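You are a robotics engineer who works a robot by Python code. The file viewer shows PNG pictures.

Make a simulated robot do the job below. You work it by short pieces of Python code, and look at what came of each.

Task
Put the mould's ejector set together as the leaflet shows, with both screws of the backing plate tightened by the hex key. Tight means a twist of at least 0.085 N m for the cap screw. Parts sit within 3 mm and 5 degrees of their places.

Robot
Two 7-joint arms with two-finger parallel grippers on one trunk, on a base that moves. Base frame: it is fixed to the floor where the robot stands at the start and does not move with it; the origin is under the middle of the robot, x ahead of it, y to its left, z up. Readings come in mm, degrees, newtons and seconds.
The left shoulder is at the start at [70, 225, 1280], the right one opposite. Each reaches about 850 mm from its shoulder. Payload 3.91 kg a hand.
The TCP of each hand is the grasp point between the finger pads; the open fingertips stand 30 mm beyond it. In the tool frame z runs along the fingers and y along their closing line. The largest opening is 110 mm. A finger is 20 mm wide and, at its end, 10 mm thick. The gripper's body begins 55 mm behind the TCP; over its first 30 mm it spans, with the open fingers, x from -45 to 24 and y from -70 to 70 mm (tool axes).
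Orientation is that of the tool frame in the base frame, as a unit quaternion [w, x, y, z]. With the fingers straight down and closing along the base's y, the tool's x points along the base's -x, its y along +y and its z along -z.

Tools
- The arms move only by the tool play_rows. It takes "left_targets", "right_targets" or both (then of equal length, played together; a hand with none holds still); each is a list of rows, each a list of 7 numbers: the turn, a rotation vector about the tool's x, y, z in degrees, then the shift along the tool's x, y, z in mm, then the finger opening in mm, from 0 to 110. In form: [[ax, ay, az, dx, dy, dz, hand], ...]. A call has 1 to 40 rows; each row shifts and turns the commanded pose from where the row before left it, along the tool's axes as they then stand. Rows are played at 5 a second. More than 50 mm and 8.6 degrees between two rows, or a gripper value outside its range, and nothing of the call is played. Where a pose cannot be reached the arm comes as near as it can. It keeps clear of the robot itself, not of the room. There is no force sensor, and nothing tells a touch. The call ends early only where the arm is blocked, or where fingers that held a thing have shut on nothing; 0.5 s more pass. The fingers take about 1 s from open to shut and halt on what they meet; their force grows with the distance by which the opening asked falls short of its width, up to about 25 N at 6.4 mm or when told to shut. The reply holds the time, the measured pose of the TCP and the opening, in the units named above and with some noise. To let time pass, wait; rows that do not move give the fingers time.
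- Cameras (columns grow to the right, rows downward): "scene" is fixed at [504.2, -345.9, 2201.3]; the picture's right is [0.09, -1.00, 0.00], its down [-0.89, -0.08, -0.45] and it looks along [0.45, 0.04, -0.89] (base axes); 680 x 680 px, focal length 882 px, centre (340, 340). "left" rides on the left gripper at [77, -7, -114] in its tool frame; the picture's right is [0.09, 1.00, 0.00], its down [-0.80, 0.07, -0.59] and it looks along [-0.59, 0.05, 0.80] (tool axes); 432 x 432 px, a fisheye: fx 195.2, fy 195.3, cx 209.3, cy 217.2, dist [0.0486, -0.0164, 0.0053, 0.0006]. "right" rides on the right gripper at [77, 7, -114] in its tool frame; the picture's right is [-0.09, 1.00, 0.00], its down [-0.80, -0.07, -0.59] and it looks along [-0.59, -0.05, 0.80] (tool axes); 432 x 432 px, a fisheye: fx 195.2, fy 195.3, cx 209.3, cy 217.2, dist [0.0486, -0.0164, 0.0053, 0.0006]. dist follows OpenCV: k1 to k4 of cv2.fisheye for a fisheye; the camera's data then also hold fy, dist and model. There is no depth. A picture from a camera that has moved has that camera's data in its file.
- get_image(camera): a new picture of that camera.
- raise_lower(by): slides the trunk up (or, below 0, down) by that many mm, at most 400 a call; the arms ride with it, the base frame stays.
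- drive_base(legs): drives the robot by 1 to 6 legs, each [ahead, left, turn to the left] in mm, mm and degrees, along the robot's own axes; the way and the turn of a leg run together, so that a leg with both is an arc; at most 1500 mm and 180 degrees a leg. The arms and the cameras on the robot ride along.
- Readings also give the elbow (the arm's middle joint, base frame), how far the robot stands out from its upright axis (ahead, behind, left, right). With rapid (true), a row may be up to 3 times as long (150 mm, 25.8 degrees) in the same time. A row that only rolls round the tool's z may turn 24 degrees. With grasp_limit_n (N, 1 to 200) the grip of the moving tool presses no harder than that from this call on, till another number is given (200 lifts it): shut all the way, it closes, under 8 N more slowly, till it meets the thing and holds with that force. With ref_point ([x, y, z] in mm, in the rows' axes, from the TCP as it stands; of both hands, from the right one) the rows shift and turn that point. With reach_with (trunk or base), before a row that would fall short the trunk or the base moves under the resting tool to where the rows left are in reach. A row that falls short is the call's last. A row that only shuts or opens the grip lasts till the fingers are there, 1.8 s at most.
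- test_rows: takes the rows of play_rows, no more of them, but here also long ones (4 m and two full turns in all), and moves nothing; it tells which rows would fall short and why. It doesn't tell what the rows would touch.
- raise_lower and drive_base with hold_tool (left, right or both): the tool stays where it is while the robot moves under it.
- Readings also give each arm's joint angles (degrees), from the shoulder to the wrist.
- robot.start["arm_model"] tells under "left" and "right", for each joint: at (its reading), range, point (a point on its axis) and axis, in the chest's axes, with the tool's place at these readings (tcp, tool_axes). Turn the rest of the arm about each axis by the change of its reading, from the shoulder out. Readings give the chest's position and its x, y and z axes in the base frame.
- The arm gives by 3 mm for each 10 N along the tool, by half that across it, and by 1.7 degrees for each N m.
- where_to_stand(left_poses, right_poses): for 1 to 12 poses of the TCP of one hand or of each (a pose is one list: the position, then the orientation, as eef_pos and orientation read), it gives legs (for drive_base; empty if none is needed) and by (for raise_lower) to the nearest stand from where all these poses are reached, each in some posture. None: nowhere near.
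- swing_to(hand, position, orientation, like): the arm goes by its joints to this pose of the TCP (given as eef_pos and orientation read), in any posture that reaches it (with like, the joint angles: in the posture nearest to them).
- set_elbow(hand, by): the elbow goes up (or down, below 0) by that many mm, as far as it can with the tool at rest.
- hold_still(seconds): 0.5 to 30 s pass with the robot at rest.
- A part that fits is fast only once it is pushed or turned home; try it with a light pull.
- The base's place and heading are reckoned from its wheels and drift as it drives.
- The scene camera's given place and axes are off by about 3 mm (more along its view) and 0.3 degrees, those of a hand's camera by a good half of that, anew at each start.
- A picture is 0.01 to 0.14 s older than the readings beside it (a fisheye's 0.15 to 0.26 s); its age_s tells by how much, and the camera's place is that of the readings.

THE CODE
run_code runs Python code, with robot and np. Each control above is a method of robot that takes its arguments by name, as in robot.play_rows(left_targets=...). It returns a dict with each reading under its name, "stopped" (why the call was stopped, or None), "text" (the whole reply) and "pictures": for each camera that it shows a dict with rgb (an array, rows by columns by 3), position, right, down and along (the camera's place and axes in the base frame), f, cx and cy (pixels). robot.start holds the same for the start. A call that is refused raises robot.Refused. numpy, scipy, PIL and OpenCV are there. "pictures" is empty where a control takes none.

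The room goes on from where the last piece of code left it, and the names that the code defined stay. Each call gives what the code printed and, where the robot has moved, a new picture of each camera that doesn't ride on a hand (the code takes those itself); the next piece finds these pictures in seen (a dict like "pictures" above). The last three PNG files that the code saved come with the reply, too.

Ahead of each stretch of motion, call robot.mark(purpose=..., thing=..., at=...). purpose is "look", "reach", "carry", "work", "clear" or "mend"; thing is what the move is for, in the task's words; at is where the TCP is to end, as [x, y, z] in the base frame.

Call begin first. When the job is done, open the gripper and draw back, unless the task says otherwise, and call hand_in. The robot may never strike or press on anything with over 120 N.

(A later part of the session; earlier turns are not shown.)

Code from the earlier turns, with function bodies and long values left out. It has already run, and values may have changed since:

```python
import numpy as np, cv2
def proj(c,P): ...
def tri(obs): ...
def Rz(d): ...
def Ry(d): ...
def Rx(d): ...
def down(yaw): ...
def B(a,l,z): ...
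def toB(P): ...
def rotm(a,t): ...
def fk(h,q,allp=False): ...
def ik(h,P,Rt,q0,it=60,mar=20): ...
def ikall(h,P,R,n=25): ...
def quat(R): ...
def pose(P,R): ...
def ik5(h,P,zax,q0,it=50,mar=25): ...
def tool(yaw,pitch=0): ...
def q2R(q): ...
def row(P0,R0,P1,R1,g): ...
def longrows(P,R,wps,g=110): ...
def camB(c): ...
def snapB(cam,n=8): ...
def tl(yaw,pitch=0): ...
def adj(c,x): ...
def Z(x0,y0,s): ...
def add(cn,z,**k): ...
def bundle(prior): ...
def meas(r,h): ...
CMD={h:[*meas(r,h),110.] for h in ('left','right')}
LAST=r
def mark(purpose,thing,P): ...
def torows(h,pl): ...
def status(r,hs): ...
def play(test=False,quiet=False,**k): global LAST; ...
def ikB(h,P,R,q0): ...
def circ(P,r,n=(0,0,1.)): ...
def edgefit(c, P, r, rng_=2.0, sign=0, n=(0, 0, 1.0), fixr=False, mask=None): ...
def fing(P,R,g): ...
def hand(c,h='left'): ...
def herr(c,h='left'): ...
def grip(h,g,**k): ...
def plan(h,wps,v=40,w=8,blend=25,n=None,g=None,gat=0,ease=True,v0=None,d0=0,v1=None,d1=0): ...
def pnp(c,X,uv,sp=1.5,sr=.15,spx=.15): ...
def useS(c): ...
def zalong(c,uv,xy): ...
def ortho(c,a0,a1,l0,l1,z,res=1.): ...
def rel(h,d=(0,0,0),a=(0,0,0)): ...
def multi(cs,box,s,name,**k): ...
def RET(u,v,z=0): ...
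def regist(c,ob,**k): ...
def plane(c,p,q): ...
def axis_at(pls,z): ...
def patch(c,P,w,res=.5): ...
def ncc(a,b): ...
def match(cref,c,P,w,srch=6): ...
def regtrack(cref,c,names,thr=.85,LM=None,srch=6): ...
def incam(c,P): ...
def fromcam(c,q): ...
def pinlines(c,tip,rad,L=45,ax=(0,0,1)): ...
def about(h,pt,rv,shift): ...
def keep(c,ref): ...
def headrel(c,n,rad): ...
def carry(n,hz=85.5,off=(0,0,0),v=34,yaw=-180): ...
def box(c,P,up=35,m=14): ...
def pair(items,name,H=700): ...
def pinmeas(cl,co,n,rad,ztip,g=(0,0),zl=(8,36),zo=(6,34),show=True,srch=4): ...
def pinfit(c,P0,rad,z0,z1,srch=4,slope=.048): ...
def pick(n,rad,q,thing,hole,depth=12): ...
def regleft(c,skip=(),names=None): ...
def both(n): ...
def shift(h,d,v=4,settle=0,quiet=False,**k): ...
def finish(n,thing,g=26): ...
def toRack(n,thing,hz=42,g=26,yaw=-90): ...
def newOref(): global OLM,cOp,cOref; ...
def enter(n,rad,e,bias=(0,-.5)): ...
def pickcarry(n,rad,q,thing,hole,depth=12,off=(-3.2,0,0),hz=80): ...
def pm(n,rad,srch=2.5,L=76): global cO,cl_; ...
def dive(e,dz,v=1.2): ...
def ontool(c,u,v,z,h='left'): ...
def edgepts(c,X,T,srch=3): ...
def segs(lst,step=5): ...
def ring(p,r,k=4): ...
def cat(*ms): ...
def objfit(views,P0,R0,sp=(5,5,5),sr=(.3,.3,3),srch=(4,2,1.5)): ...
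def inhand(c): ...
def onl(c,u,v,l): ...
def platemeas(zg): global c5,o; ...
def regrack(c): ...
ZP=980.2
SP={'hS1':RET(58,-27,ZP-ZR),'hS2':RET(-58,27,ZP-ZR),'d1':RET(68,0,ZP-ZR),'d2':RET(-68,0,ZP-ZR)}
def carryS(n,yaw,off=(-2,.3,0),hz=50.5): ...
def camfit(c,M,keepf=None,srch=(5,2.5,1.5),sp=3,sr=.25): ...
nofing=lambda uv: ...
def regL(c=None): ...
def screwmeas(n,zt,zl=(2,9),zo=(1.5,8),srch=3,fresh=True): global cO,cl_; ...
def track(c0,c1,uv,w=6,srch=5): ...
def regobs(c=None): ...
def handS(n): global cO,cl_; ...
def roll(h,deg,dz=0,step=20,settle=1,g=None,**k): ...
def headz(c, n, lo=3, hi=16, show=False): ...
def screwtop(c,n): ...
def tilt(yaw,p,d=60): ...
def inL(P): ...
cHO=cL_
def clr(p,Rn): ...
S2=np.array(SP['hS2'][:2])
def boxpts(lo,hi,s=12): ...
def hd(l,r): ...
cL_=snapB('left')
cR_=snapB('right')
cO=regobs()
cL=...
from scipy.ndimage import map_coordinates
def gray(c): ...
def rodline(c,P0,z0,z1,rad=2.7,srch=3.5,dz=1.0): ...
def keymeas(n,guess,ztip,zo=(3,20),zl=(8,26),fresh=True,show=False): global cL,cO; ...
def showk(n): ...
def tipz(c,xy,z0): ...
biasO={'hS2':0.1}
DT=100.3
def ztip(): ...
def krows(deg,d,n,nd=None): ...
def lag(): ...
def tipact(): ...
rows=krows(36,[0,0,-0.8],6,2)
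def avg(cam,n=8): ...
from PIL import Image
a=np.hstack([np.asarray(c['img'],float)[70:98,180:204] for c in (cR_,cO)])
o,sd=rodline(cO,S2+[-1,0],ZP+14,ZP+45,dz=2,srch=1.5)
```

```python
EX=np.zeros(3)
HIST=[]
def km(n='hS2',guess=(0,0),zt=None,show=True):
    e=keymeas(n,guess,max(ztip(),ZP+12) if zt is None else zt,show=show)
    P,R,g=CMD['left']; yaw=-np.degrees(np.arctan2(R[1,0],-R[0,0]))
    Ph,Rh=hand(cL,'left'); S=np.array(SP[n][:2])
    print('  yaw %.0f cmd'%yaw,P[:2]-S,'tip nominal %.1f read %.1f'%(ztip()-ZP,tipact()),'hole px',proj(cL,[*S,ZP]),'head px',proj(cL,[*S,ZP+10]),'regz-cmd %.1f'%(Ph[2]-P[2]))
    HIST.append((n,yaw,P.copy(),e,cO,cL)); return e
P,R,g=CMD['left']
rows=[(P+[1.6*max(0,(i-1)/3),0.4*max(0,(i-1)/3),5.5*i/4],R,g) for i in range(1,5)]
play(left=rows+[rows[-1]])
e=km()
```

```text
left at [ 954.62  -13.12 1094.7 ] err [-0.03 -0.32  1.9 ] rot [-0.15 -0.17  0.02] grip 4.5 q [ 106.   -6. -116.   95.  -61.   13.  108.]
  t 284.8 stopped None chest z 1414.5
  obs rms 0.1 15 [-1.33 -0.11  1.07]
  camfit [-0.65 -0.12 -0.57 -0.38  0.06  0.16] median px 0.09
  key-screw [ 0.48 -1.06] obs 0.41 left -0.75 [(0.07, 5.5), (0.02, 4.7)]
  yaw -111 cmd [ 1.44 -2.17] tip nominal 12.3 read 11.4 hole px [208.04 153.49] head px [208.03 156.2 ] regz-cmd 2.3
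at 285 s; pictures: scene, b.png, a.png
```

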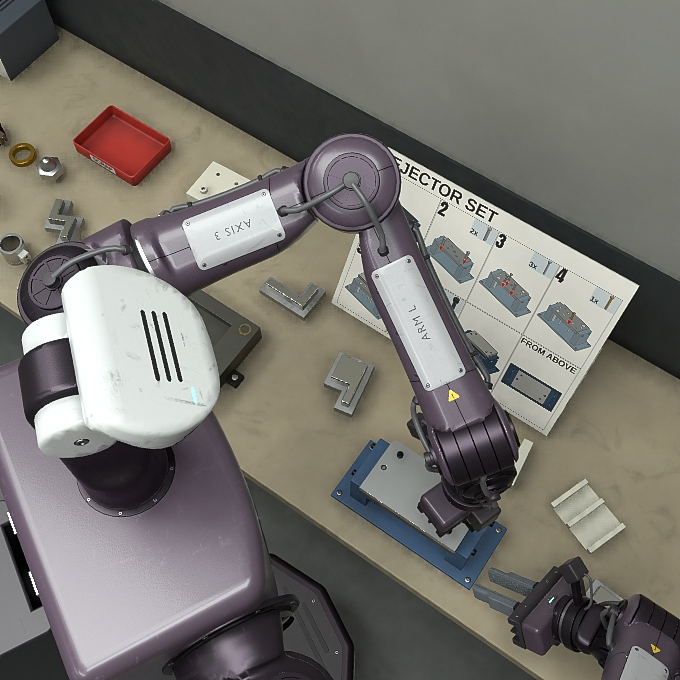

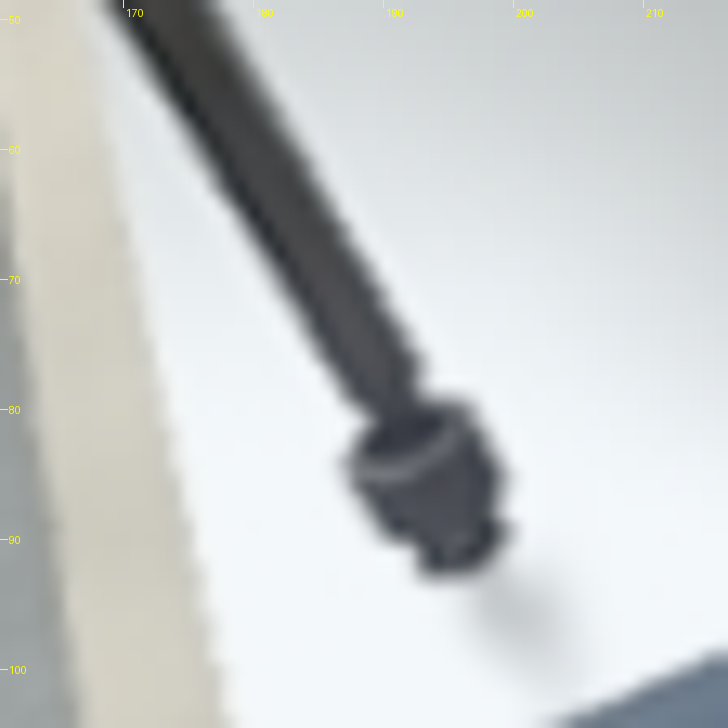

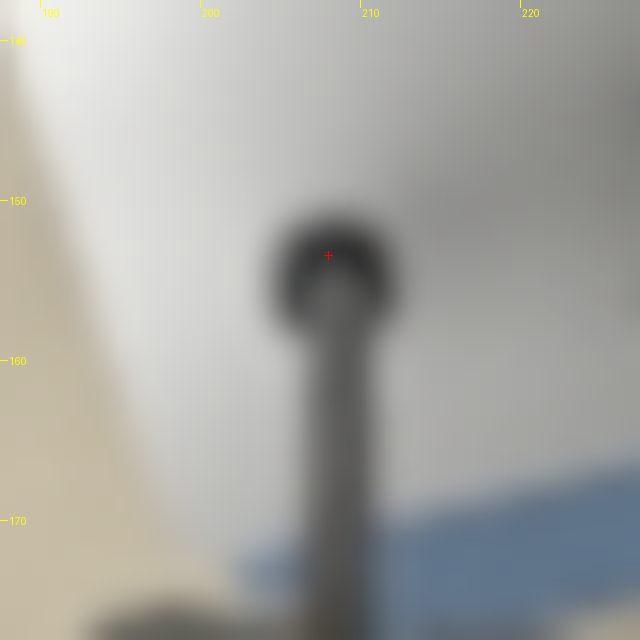

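```python
np.set_printoptions(linewidth=200)
for c in (cHO,cL_,cL):
    G=gray(c); print(np.round(G[229:242,202:214]).astype(int)); print()
```

```text
[[49 45 39 41 44 40 33 21 14 18 26 30]
 [47 44 38 39 42 40 34 22 13 16 23 29]
 [46 43 35 36 40 39 34 22 12 13 17 24]
 [45 42 36 37 40 39 33 21 13 13 16 23]
 [43 42 42 44 43 39 31 21 15 16 20 28]
 [41 41 41 43 41 36 28 18 14 16 22 30]
 [38 37 33 33 32 27 20 14 11 14 20 29]
 [37 35 28 22 20 17 13 10  9 13 19 27]
 [37 37 32 26 23 20 18 18 18 22 26 30]
 [38 39 37 35 35 34 32 31 32 34 36 38]
 [36 37 38 38 39 38 37 37 37 38 39 40]
 [35 35 36 37 37 36 36 36 36 36 36 36]
 [35 35 35 35 35 35 35 35 34 34 35 34]]

[[ 40  37  30  22  17  34  93 155 179 152  92  36]
 [ 37  33  25  18  19  43 102 160 177 141  79  26]
 [ 34  30  23  16  21  55 115 169 180 139  74  22]
 [ 33  29  22  16  23  60 120 172 182 141  76  21]
 [ 32  28  22  21  38  76 130 176 185 144  78  22]
 [ 31  28  31  48  77 114 154 185 188 148  82  25]
 [ 29  35  61  98 133 162 183 197 193 156  94  37]
 [ 29  44  86 138 176 194 202 205 199 167 110  51]
 [ 27  41  81 132 169 185 190 193 187 159 109  55]
 [ 28  31  53  84 111 126 137 143 138 117  80  42]
 [ 31  30  32  40  49  61  75  81  78  66  45  32]
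 [ 33  33  31  31  30  32  38  40  40  36  32  31]
 [ 35  34  34  33  33  32  32  31  32  32  32  33]]

[[ 50  51  50  39  23  23  65 114 134 113  67  29]
 [ 49  49  47  37  22  24  65 113 129 104  59  28]
 [ 47  47  45  35  21  24  65 111 128 102  57  34]
 [ 46  45  42  33  20  27  68 114 131 106  60  30]
 [ 45  44  41  30  23  37  74 115 133 110  62  25]
 [ 44  42  40  36  40  57  85 117 133 112  64  24]
 [ 43  45  51  63  75  85  99 119 132 116  73  30]
 [ 43  49  68  92 105 107 109 120 132 122  85  40]
 [ 42  50  69  93 106 105 104 113 126 119  87  46]
 [ 41  44  55  69  77  77  79  88  98  93  69  44]
 [ 40  40  42  45  47  49  53  58  62  60  49  41]
 [ 40  41  40  40  40  40  41  42  43  43  40  40]
 [ 41  41  41  41  41  41  41  41  40  40  40  40]]
at 285 s; pictures: none, as the robot has not moved
```

```python
roll('left',-63,step=21,settle=2)
e=km()
```

```text
left at [ 954.91  -12.61 1094.5 ] err [0.25 0.19 1.7 ] rot [ 0.    0.   -0.16] grip 4.5 q [  98.   -2. -108.   93.  -71.    7.  166.]
  t 286.1 stopped None chest z 1414.8
  obs rms 0.12 16 [-1.28 -0.18  0.89]
  camfit [ 1.34 -1.1  -0.59  0.04  0.04 -0.38] median px 0.11
  key-screw [-1.77  0.69] obs -1.71 left 0.72 [(0.06, 5.4), (0.61, 5.3)]
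  yaw -48 cmd [ 1.44 -2.17] tip nominal 12.3 read 11.2 hole px [209.59 153.54] head px [209.61 156.2 ] regz-cmd 1.2
at 286 s; pictures: scene, b.png, a.png
```

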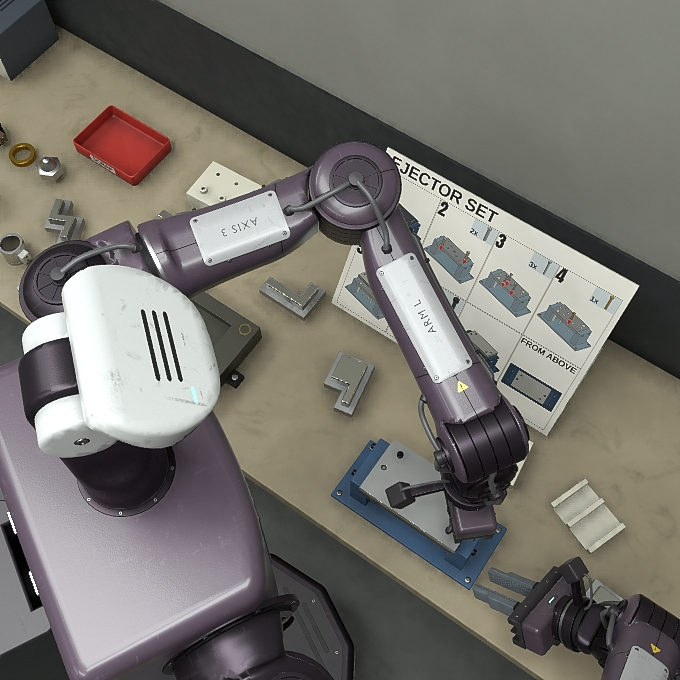

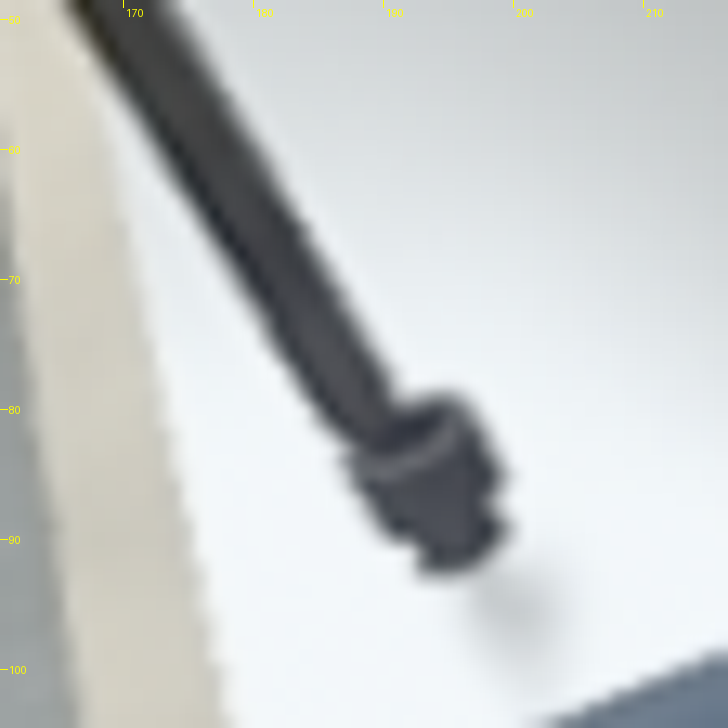

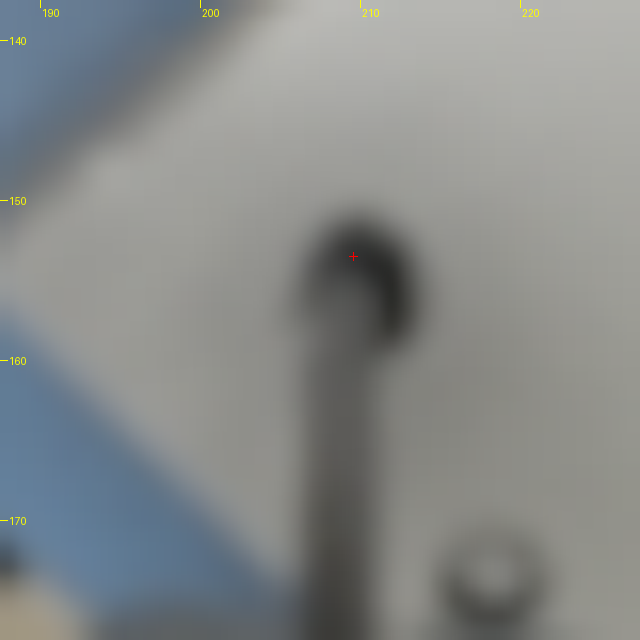

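```python
EX=np.array([2.3,-0.7,0])
PC=np.array([208.2,153.5])
def kest(n='hS2',gap=0,hz=10):
    # key - screw from the hole's pixel in the left camera and the observer's sideways measure
    S=np.array(SP[n][:2]); P,R,g=CMD['left']
    u,v=proj(cL,[*S,ZP]); dzz=gap+hz-10
    x=(v+0.27*dzz-PC[1])*1.25; y=-(u-PC[0])*1.18
    e1=R[:2,0]*x+R[:2,1]*y
    o,sd=rodline(cO,S+e1,ZP+hz+gap+4,ZP+hz+gap+20,srch=2); w=o[:,3]>0.5*np.median(o[:,3])
    m=np.median(o[w,1])-biasO[n]
    e2=e1+0.85*m*sd
    print('  left-only',e1,'obs resid %.2f'%m,'-> est',e2); return e2
kest(gap=2.3)
rows=krows(0,[1.6,0.5,-1.2],3,2)
play(left=rows+[rows[-1]])
e=km(); e=kest(gap=1.2)
```

```text
left-only [-1.77 -0.49] obs resid 0.09 -> est [-1.7  -0.48]
left at [ 956.21  -12.68 1094.7 ] err [-0.04 -0.38  3.1 ] rot [-0.02 -0.11 -0.16] grip 4.5 q [  99.   -2. -109.   94.  -70.    7.  166.]
  t 287.0 stopped None chest z 1415.3
  obs rms 0.13 16 [-1.2  -0.05  0.68]
  camfit [ 3.25 -2.48 -1.36  0.03  0.01  0.26] median px 0.1
  key-screw [0.84 1.69] obs 0.94 left -1.8 [(0.06, 5.5), (0.98, 4.8)]
  yaw -48 cmd [ 3.04 -1.67] tip nominal 11.1 read 11.4 hole px [207.32 153.1 ] head px [207.25 155.77] regz-cmd 1.2
  left-only [0.83 0.63] obs resid 0.10 -> est [0.91 0.63]
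at 287 s; pictures: scene, b.png, a.png
```

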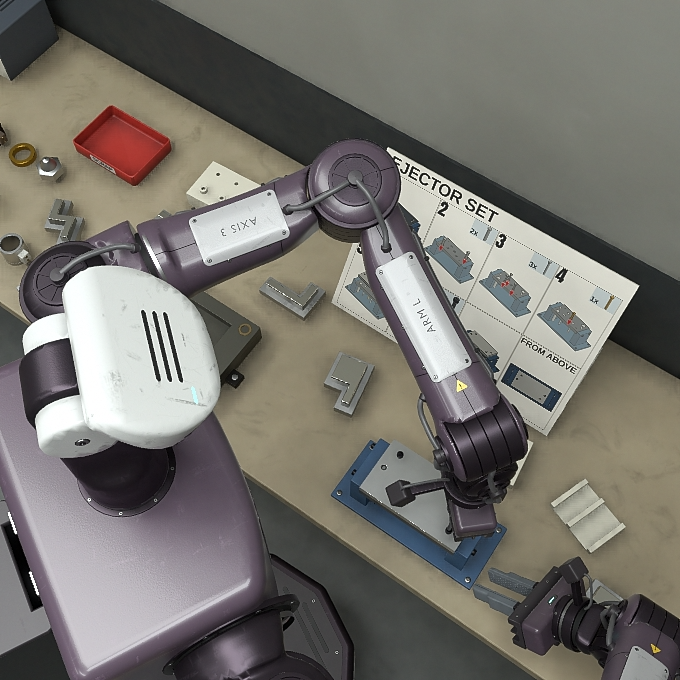

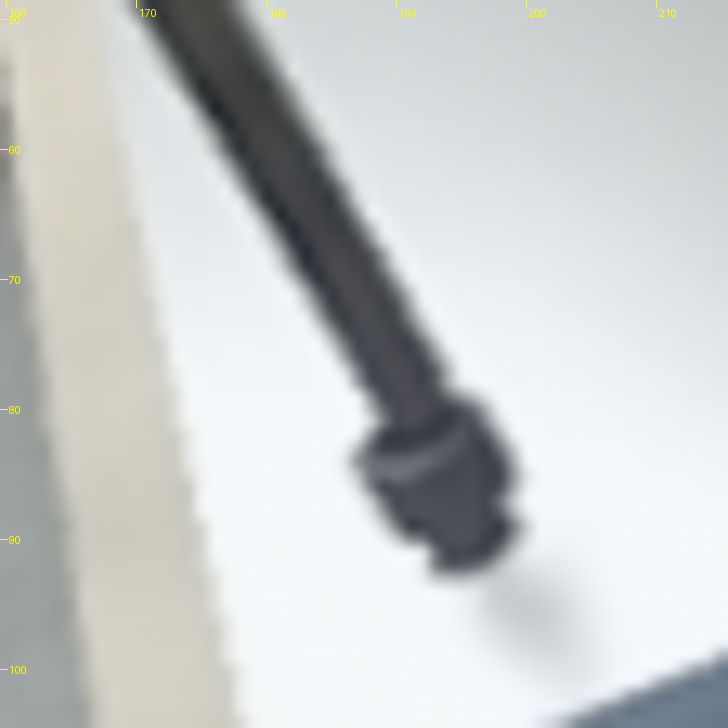

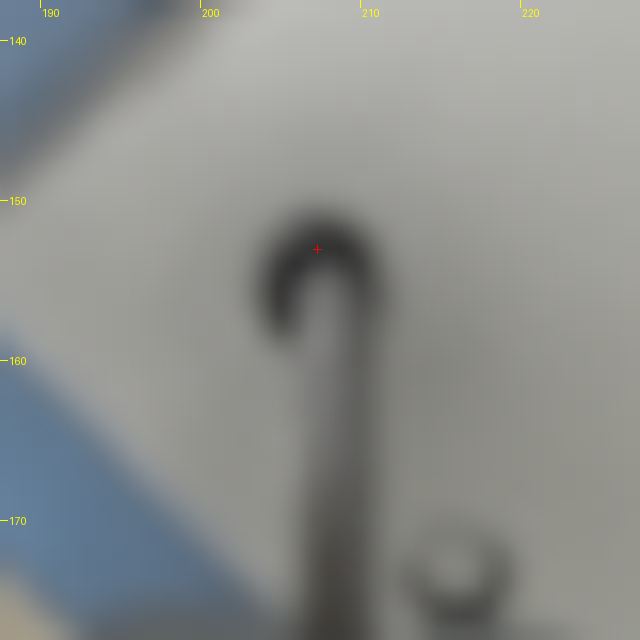

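```python
rows=krows(10,[-0.45,-0.5,-1.9],3,1)
play(left=rows+[rows[-1]])
e=km(); e=kest(gap=0)
```

```text
left at [ 955.73  -12.84 1093.  ] err [0.17 0.3  3.3 ] rot [-0.11  0.03 -0.07] grip 4.5 q [ 100.   -3. -110.   93.  -69.    8.  157.]
  t 288.1 stopped None chest z 1415.3
  obs rms 0.11 16 [-1.39 -0.16  0.99]
  camfit [ 3.2  -1.22 -0.18 -0.01  0.14  0.25] median px 0.11
  key-screw [0.3  0.78] obs 0.35 left -0.71 [(0.06, 5.5), (0.67, 5.1)]
  yaw -58 cmd [ 2.34 -2.5 ] tip nominal 9.2 read 9.7 hole px [208.39 153.11] head px [208.34 155.78] regz-cmd 1.9
  left-only [ 0.07 -0.54] obs resid 0.32 -> est [ 0.34 -0.52]
at 288 s; pictures: scene, b.png, a.png
```

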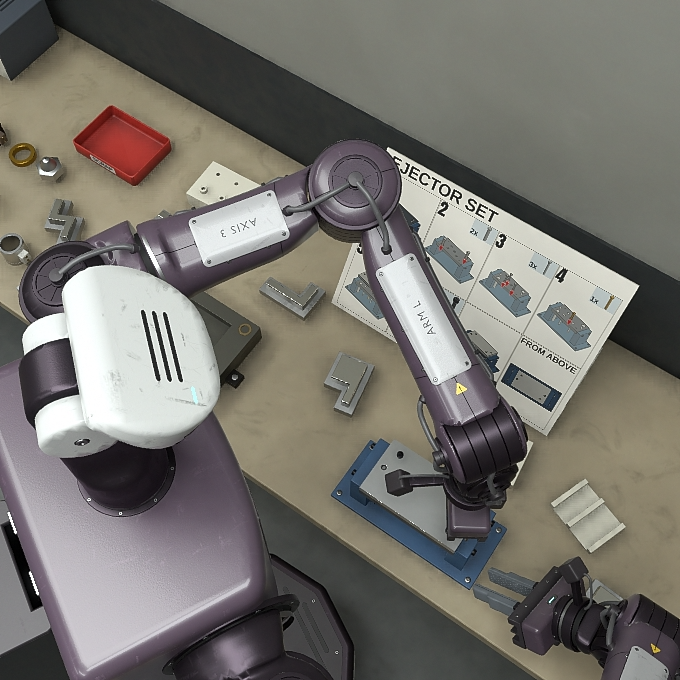

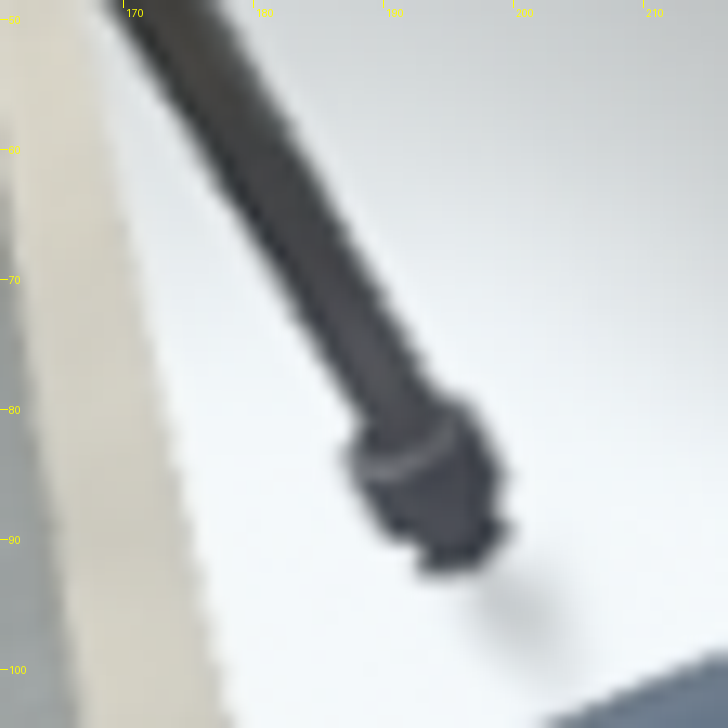

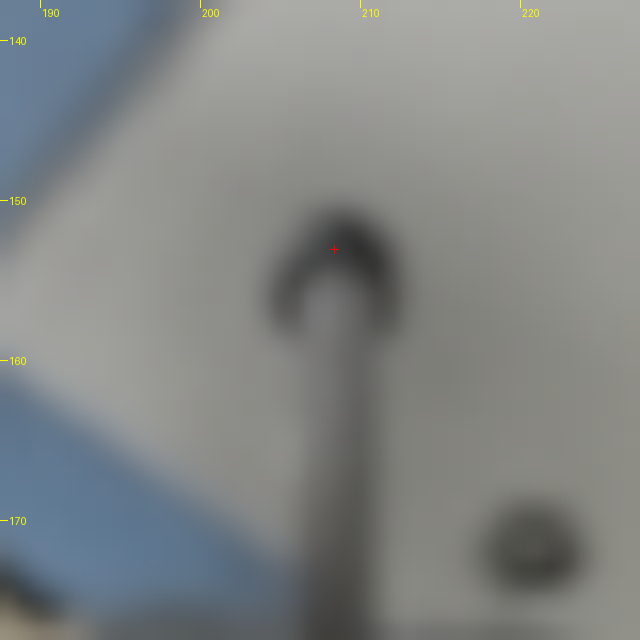

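```python
rows=krows(26,[-0.05,0.3,-1.1],5,1)
play(left=rows+[rows[-1]])
e=km(); e=kest(gap=0)
```

```text
left at [ 953.33  -14.08 1091.6 ] err [-1.31 -0.61  3.  ] rot [ 0.25 -0.26 -0.42] grip 4.5 q [ 103.   -5. -114.   94.  -65.   11.  132.]
  t 289.5 stopped None chest z 1415.6
  obs rms 0.1 15 [-1.44  0.1   0.94]
  camfit [-3.41 -1.18 -0.66 -0.41  0.1   2.71] median px 0.1
  key-screw [-0.24  2.51] obs -0.07 left -0.33 [(0.05, 5.0), (0.8, 4.6)]
  yaw -84 cmd [ 1.41 -2.84] tip nominal 8.1 read 8.3 hole px [208.49 153.54] head px [208.46 156.26] regz-cmd 2.6
  left-only [-0.34  0.02] obs resid 0.28 -> est [-0.1   0.03]
at 289 s; pictures: scene, b.png, a.png
```

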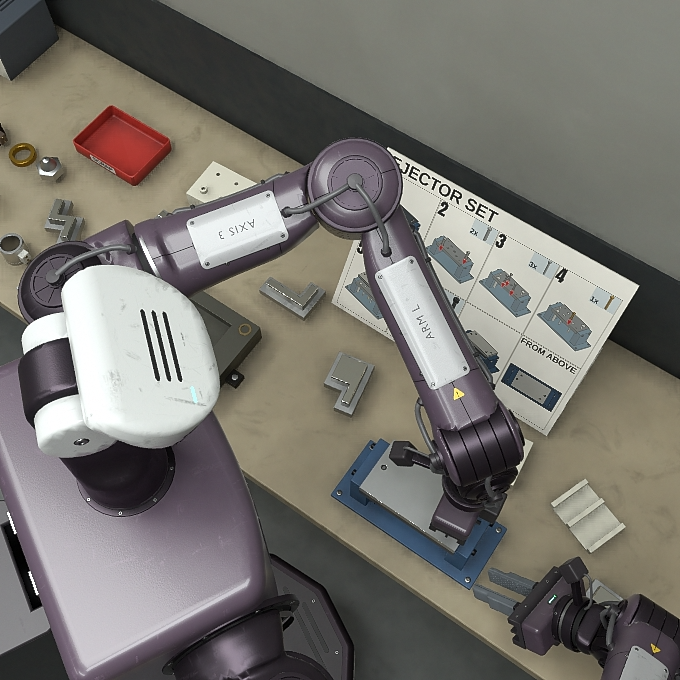

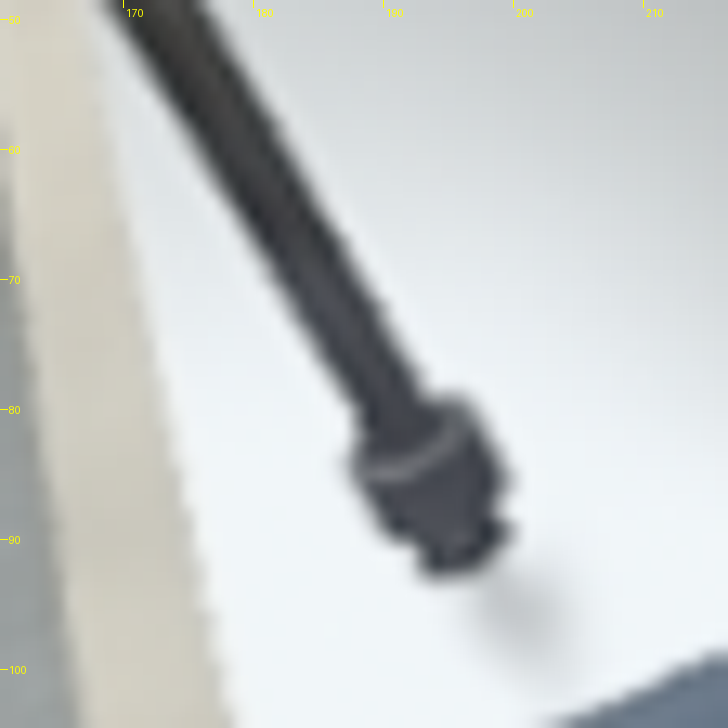

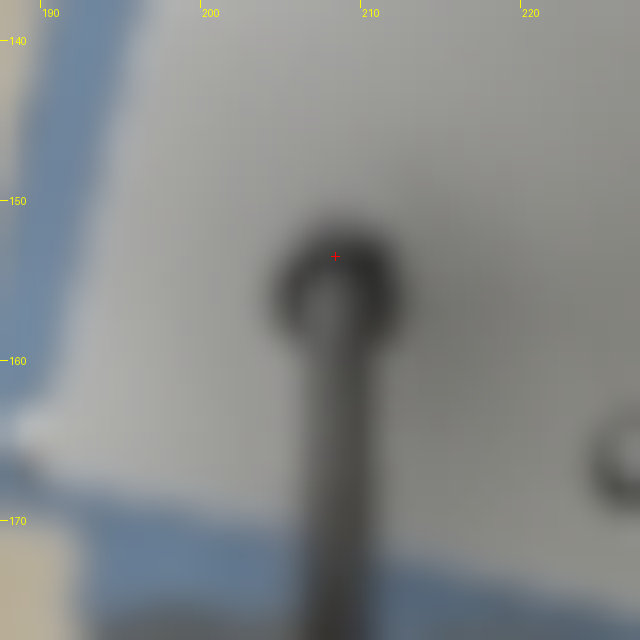

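```python
rows=krows(30,[0.0,0.0,-1.6],5,1)
play(left=rows+[rows[-1]])
e=km(); e=kest(gap=0)
```

```text
left at [ 953.65  -15.05 1089.2 ] err [ 0.25 -1.41  2.2 ] rot [ 0.25 -0.23 -0.5 ] grip 4.5 q [ 107.   -7. -118.   94.  -60.   14.  105.]
  t 290.8 stopped None chest z 1415.5
  obs rms 0.09 15 [-1.33  0.01  1.  ]
  camfit [-3.96 -0.37 -1.22 -0.37  0.14  3.05] median px 0.11
  key-screw [-0.07 -1.13] obs -0.14 left -0.26 [(0.09, 5.4), (0.03, 4.4)]
  yaw -114 cmd [ 0.18 -3.01] tip nominal 6.5 read 5.9 hole px [208.7 153. ] head px [208.66 155.69] regz-cmd 3.4
  left-only [-0.79 -0.34] obs resid 0.67 -> est [-0.22 -0.3 ]
at 291 s; pictures: scene, b.png, a.png
```

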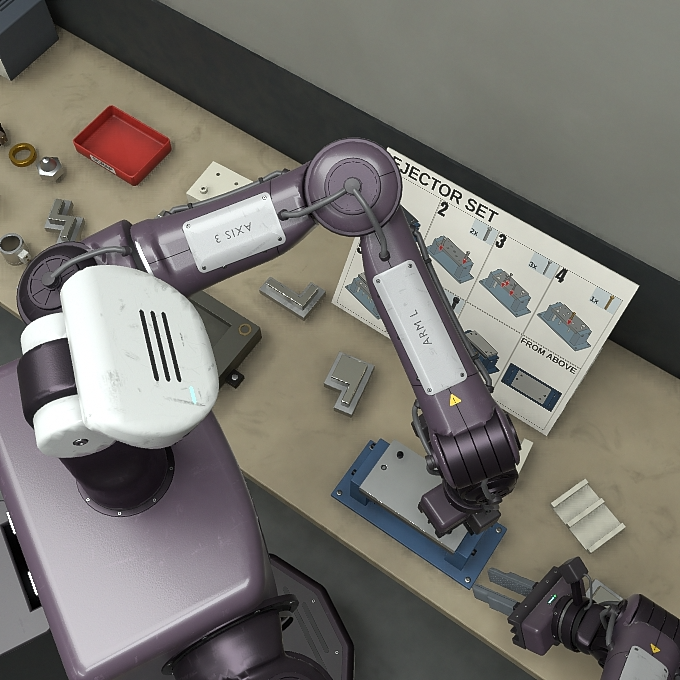

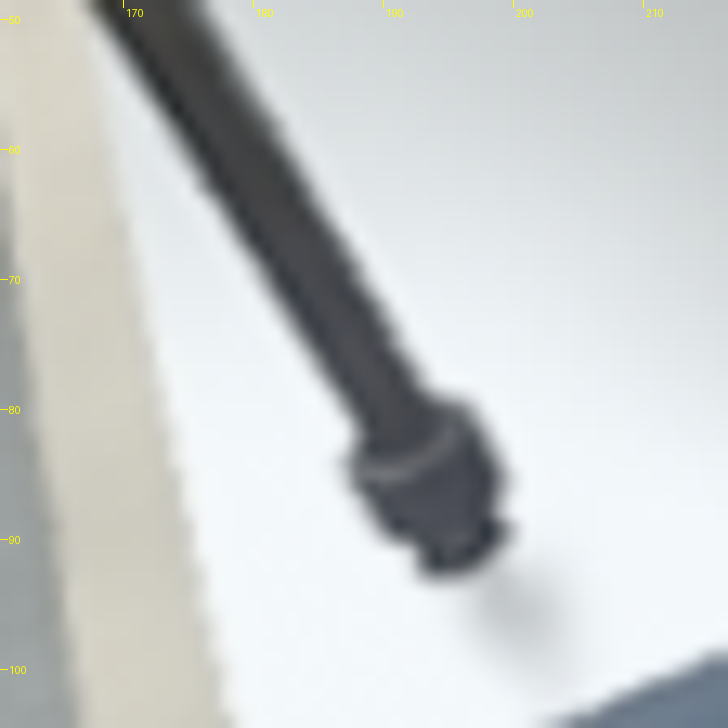

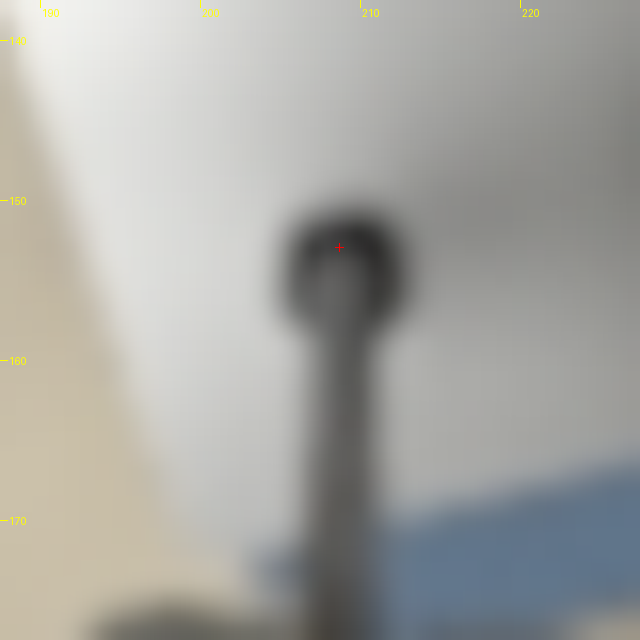

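```python
def rollk(deg,step=20,settle=1,**k):
    global LAST
    P,R,g=CMD['left']; n=int(np.ceil(abs(deg)/step))
    rows=[[0,0,deg/n,0,0,0,g]]*n+[[0,0,0,0,0,0,g]]*settle
    r=robot.play_rows(left_targets=rows,ref_point=[float(x) for x in EX],**k); LAST=r
    Rn=R@Rz(deg); CMD['left']=[P+R@EX-Rn@EX,Rn,g]
    Pm,Rm=meas(r,'left')
    from scipy.spatial.transform import Rotation as Ro
    print('rollk err',Pm-CMD['left'][0],'rot',np.degrees(Ro.from_matrix(Rn.T@Rm).as_rotvec()),'stopped',r['stopped'])
    print([ln for ln in r['text'].split('\n')][:3])
    if r['stopped']: raise RuntimeError(r['stopped'])
rows=krows(66,[0.2,0.5,-1.2],8,3)
play(left=rows+[rows[-1]])
e=km(); e=kest(gap=-2.5)
print({k:v for k,v in LAST.items() if k not in('pictures','text')})
```

```text
left at [ 951.61  -12.07 1090.5 ] err [ 0.02 -0.61  4.7 ] rot [-0.03  0.11 -0.41] grip 4.5 q [ 113.  -10. -124.   97.  -50.   18.   44.]
  t 292.9 stopped None chest z 1415.6
  obs rms 0.14 16 [-1.69  0.1   1.02]
  camfit [-4.26  0.3  -0.93 -0.01 -0.06  0.24] median px 0.12
  key-screw [-0.28  0.04] obs -0.28 left 0.06 [(0.14, 5.5), (0.22, 3.9)]
  yaw 180 cmd [-1.62 -0.83] tip nominal 5.3 read 7.2 hole px [208.47 152.95] head px [208.44 155.64] regz-cmd 3.6
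  left-only [-1.53  0.31] obs resid 1.33 -> est [-0.4  0.4]
{'stopped': None, 'clock': 292.9, 'left_eef_pos': [822.3, -479.1, 1090.5], 'left_orientation': [0.0, 0.966, -0.258, -0.001], 'left_grip_width': 4.5, 'left_joint angles': [113.0, -9.6, -123.7, 96.9, -50.2, 18.1, 44.3], 'left_elbow': [1004.9, -318.7, 1518.7], 'right_eef_pos': [756.9, -556.3, 958.3], 'right_orientation': [-0.301, 0.83, 0.308, 0.354], 'right_grip_width': 25.7, 'right_joint angles': [67.8, 42.1, -109.8, 68.0, -52.9, 52.0, -161.4], 'right_elbow': [490.5, -568.6, 1322.3], "left joints allow a turn about the tool's z of": [70.0, -140.0], 'trunk travel left (down, up)': [-911.0, 29.0], 'robot x, y, heading': [691.4, -109.7, -57.9], 'stands out': [546.0, 265.0, 286.0, 487.0], 'chest position': [689.6, -116.5, 1415.6], 'chest axes': [[0.5287, -0.8488, -0.0038], [0.8488, 0.5287, 0.0017], [0.0006, -0.0041, 1.0]]}
at 293 s; pictures: scene, b.png, a.png
```

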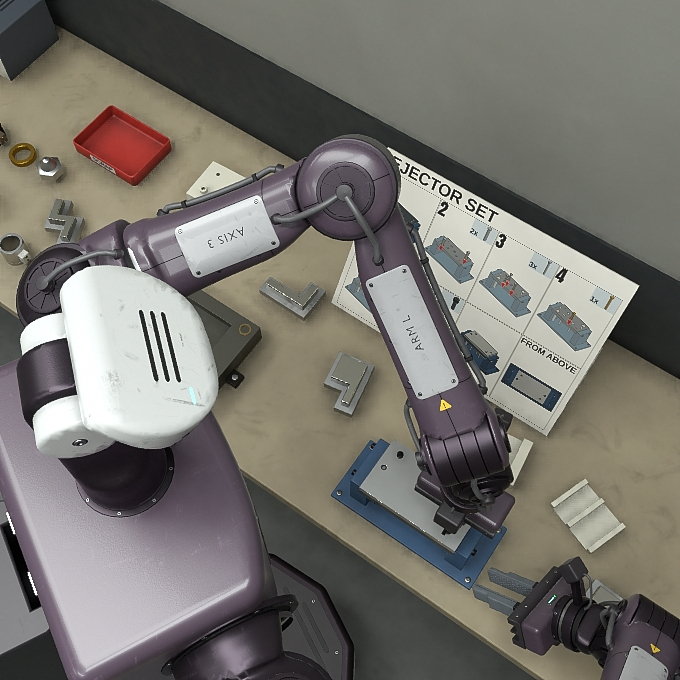

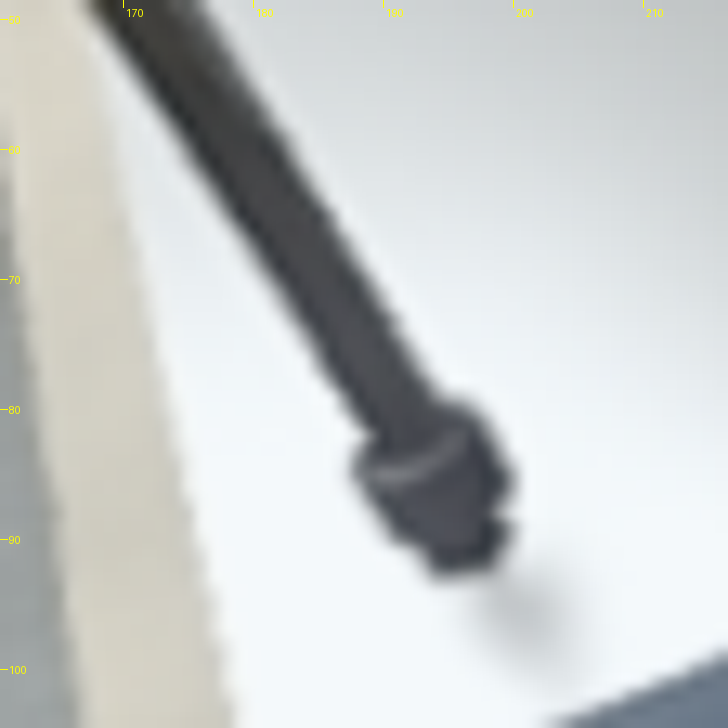

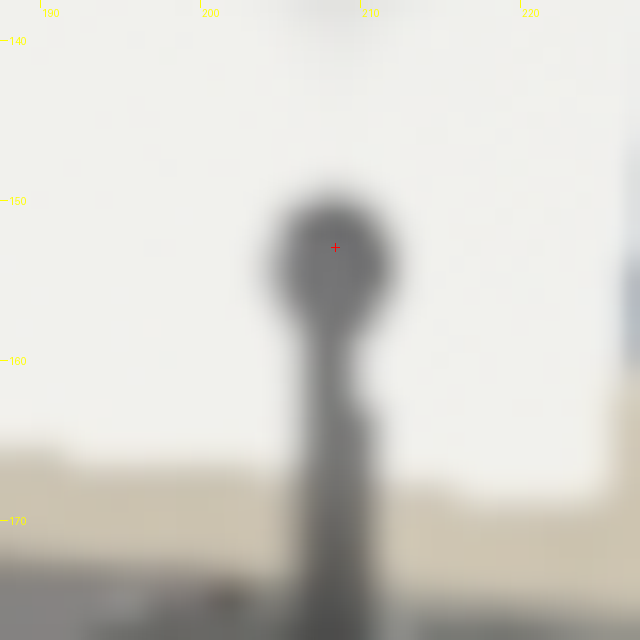

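```python
def ridge(c,n,lo=4,hi=11):
    S=np.array(SP[n][:2]); G=gray(c); d=c['position'][:2]-S; th=np.arctan2(d[1],d[0])
    zs=np.arange(lo,hi,0.05); pr=np.zeros(len(zs))
    for dth in np.radians(np.arange(-35,36,7)):
        q=S+4.3*np.array([np.cos(th+dth),np.sin(th+dth)])
        uv=np.array([proj(c,[*q,ZP+z]) for z in zs]); pr+=map_coordinates(G,[uv[:,1],uv[:,0]],order=3)
    pr/=11
    k=20; s=pr[k:-k]-0.5*(pr[:-2*k]+pr[2*k:])
    i=np.argmax(s); return round(zs[k+i],2),round(s[i],1)
for h in HIST: print(round(h[1]),ridge(h[4],'hS2',6,12))
G=gray(cL); print(np.round(G[231:240,203:209]).astype(int))
o,sd=rodline(cO,S2,ZP+14,ZP+45,dz=2,srch=1.5); print(o.T[1])
```

```text
-111 (np.float64(10.3), np.float64(17.8))
-48 (np.float64(10.4), np.float64(15.6))
-48 (np.float64(10.4), np.float64(14.8))
-58 (np.float64(10.4), np.float64(14.3))
-84 (np.float64(10.3), np.float64(18.4))
-114 (np.float64(10.25), np.float64(14.3))
180 (np.float64(10.0), np.float64(16.6))
[[ 45  31  21  20  32  62]
 [ 45  33  22  20  34  65]
 [ 46  37  30  30  43  70]
 [ 45  43  47  55  67  85]
 [ 46  52  67  82  91 100]
 [ 48  60  82  98 105 107]
 [ 49  62  82  96 101 102]
 [ 48  54  64  74  77  80]
 [ 45  46  48  51  53  56]]
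[-0.1  -0.04 -0.02 -0.   -0.18 -0.13 -0.19 -0.25 -0.42 -0.4  -0.45 -0.47 -0.56 -0.65 -0.63 -0.72]
at 293 s; pictures: none, as the robot has not moved
```

```python
r=robot.test_rows(left_targets=[[0,0,20,0,0,0,0]]*9,ref_point=[2.3,-0.7,0]); print(r['text'])
print(LAST['text'])
```

```text
every row is in reach
clock: 292.9
left_eef_pos: [822.3, -479.1, 1090.5]
left_orientation: [0.0, 0.966, -0.258, -0.001]
left_grip_width: 4.5
left_joint angles: [113.0, -9.6, -123.7, 96.9, -50.2, 18.1, 44.3]
left_elbow: [1004.9, -318.7, 1518.7]
right_eef_pos: [756.9, -556.3, 958.3]
right_orientation: [-0.301, 0.83, 0.308, 0.354]
right_grip_width: 25.7
right_joint angles: [67.8, 42.1, -109.8, 68.0, -52.9, 52.0, -161.4]
right_elbow: [490.5, -568.6, 1322.3]
left joints allow a turn about the tool's z of: [70.0, -140.0]
trunk travel left (down, up): [-911.0, 29.0]
robot x, y, heading: [691.4, -109.7, -57.9]
stands out: [546.0, 265.0, 286.0, 487.0]
chest position: [689.6, -116.5, 1415.6]
chest axes: [[0.5287, -0.8488, -0.0038], [0.8488, 0.5287, 0.0017], [0.0006, -0.0041, 1.0]]
at 293 s; pictures: scene
```

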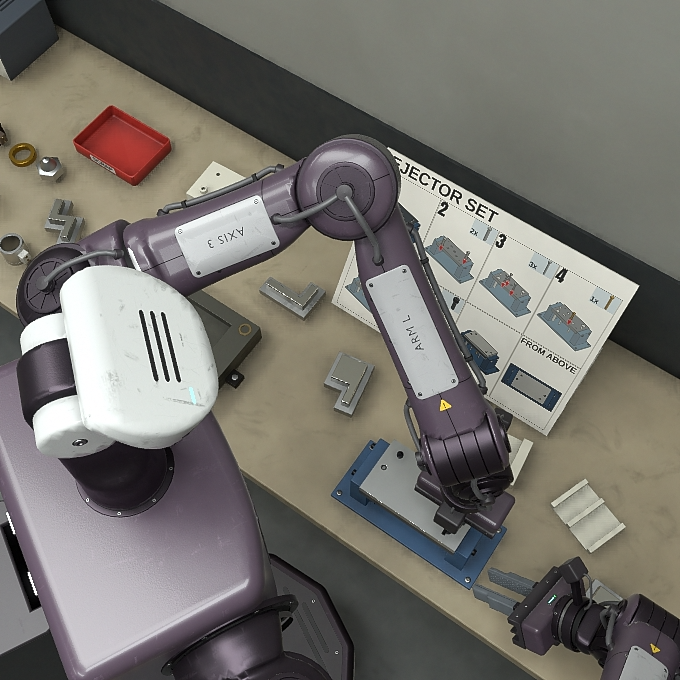

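```python
from scipy.spatial.transform import Rotation as Ro
def kplay(steps,settle=1,**k):
    # steps: (roll deg, bench shift of the key's axis)
    global LAST
    P,R,g=CMD['left']; K=P+R@EX; rows=[]
    for a,d in steps:
        d=np.array(d,float); t=R.T@d
        rows.append([0,0,float(a),*[float(x) for x in t],g]); K=K+d; R=R@Rz(a)
    rows+=[[0,0,0,0,0,0,g]]*settle
    r=robot.play_rows(left_targets=rows,ref_point=[float(x) for x in EX],**k); LAST=r
    CMD['left']=[K-R@EX,R,g]
    Pm,Rm=meas(r,'left')
    print('t',r['clock'],'err',Pm-CMD['left'][0],'rot',np.degrees(Ro.from_matrix(R.T@Rm).as_rotvec()),'grip',r['left_grip_width'],'q',np.round(r['left_joint angles']),'stopped',r['stopped'])
    if r['stopped']: raise RuntimeError(r['stopped'])
Z3=(0,0,0)
kplay([(8,(0.5,0,0))]*2+[(19.5,Z3)]*8)
e=km(); e=kest(gap=-3); print(ridge(cO,'hS2'))
o,sd=rodline(cO,S2,ZP+14,ZP+45,dz=3,srch=1.5); print(o.T[1])
```

```text
t 295.3 err [ 1.16 -1.44  5.2 ] rot [-0.09  0.13  0.18] grip 4.5 q [ 114.  -10. -126.   97.  -48.   19. -127.] stopped None
  obs rms 0.12 16 [-1.16 -0.19  1.2 ]
  camfit [ 5.22 -5.8  -0.44 -0.08 -0.01  6.48] median px 0.08
  key-screw [0.15 0.35] obs 0.17 left -0.28 [(0.1, 5.4), (0.05, 4.7)]
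  yaw 8 cmd [3.86 0.89] tip nominal 5.3 read 7.7 hole px [208.62 153.28] head px [208.57 155.98] regz-cmd 4.0
  left-only [ 1.34 -0.31] obs resid -1.23 -> est [ 0.29 -0.38]
(np.float64(9.5), np.float64(21.8))
[0.23 0.2  0.2  0.2  0.36 0.33 0.36 0.55 0.48 0.55 0.58]
at 295 s; pictures: scene, b.png, a.png
```

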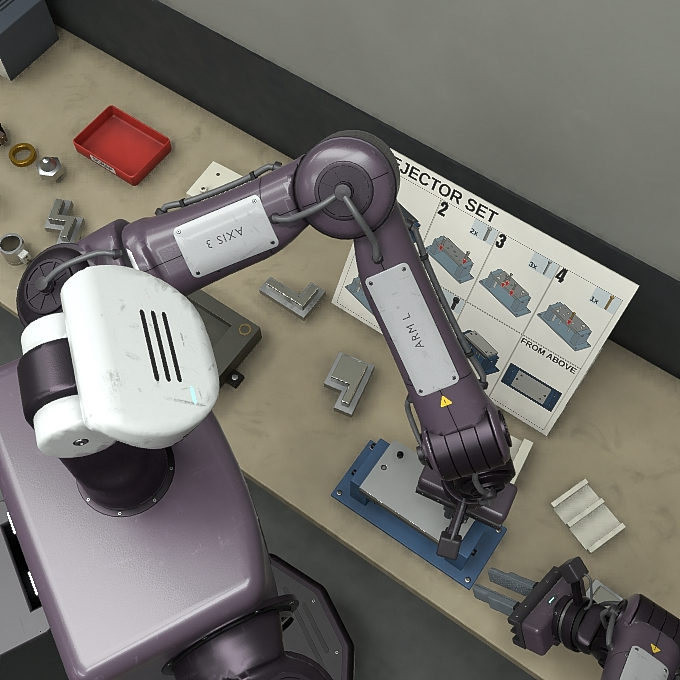

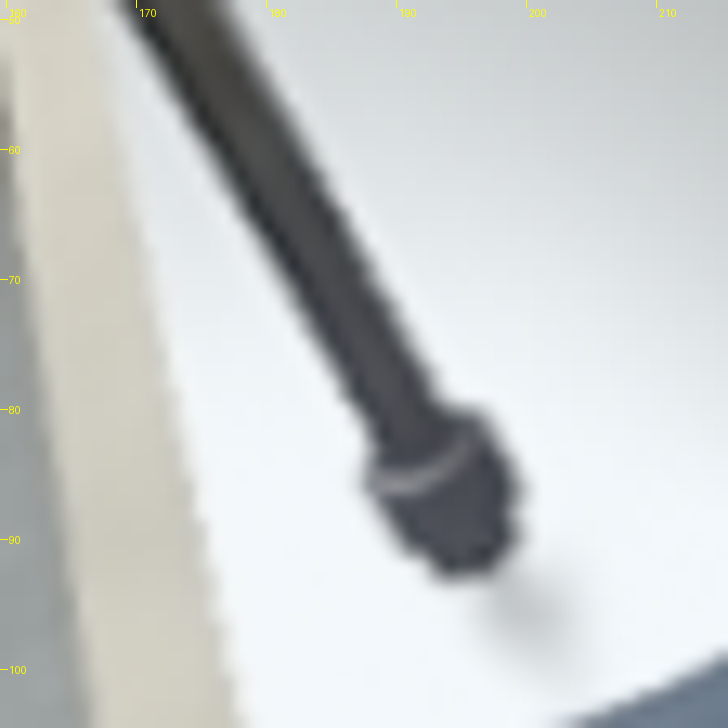

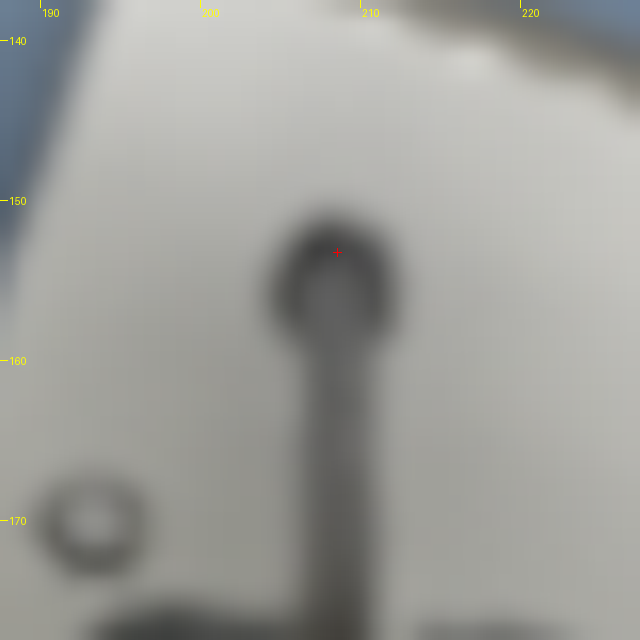

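```python
for a in (44,50,56,62,70):
    r=robot.test_rows(left_targets=[[0,0,a/3,0,0,0,0]]*3+[[0,0,0,0,0,-6,0]]+[[0,0,-364/16,0,0,0,0]]*16,ref_point=[2.3,-0.7,0]); print(a,r['text'][:600])
print(LAST["left joints allow a turn about the tool's z of"])
```

```text
44 every row is in reach
50 every row is in reach
56 left hand would fall short: row 4 (row 4: the arm would meet the robot's body; short by 5.0 mm and 2.0 degrees; another posture of the arm reaches the last pose; with reach_with the robot looks for a place from which the rows are in reach)
62 left hand would fall short: row 3, 4 (row 3: the arm would meet the robot's body; short by 0.0 mm and 8.0 degrees; another posture of the arm reaches the last pose; with reach_with the robot looks for a place from which the rows are in reach)
70 left hand would fall short: row 3, 4, 5 (row 3: the arm would meet the robot's body; short by 0.0 mm and 16.0 degrees; another posture of the arm reaches the last pose; with reach_with the robot looks for a place from which the rows are in reach)
[50.0, -310.0]
at 295 s; pictures: scene
```

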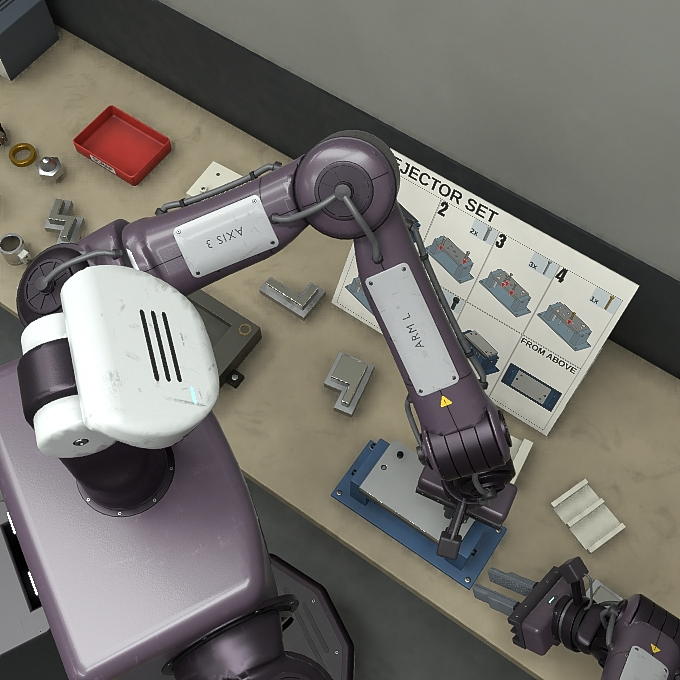

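```python
kplay([(15,Z3),(15,Z3),(13,Z3),(-2,(0,0,2.9)),(-1,(0,0,2.9)),(0,Z3)]+[(-360/16,Z3)]*16,settle=2)
e=km(); e=kest(gap=2,hz=9); print(ridge(cO,'hS2'))
o,sd=rodline(cO,S2+e,ZP+15,ZP+45,dz=3,srch=1.5); print(o.T[1])
```

```text
t 300.5 err [ 0.68 -0.22  3.2 ] rot [ 0.04 -0.16  2.51] grip 4.5 q [ 86.   0. -96.  90. -84.  -5. 174.] stopped None
  obs rms 0.1 16 [-0.99 -0.27  1.22]
  camfit [ 3.38  0.65 -1.4  -0.03 -0.03  0.2 ] median px 0.09
  key-screw [0.33 1.11] obs 0.4 left -1.13 [(0.08, 5.0), (0.33, 4.9)]
  yaw -32 cmd [ 4.   -0.75] tip nominal 11.1 read 11.5 hole px [207.94 151.68] head px [207.88 154.33] regz-cmd 1.5
  left-only [ 1.81 -0.76] obs resid -1.37 -> est [ 0.65 -0.83]
(np.float64(9.45), np.float64(22.6))
[-0.28 -0.11 -0.1  -0.05  0.03 -0.04  0.08  0.27  0.23  0.27]
at 300 s; pictures: scene, b.png, a.png
```

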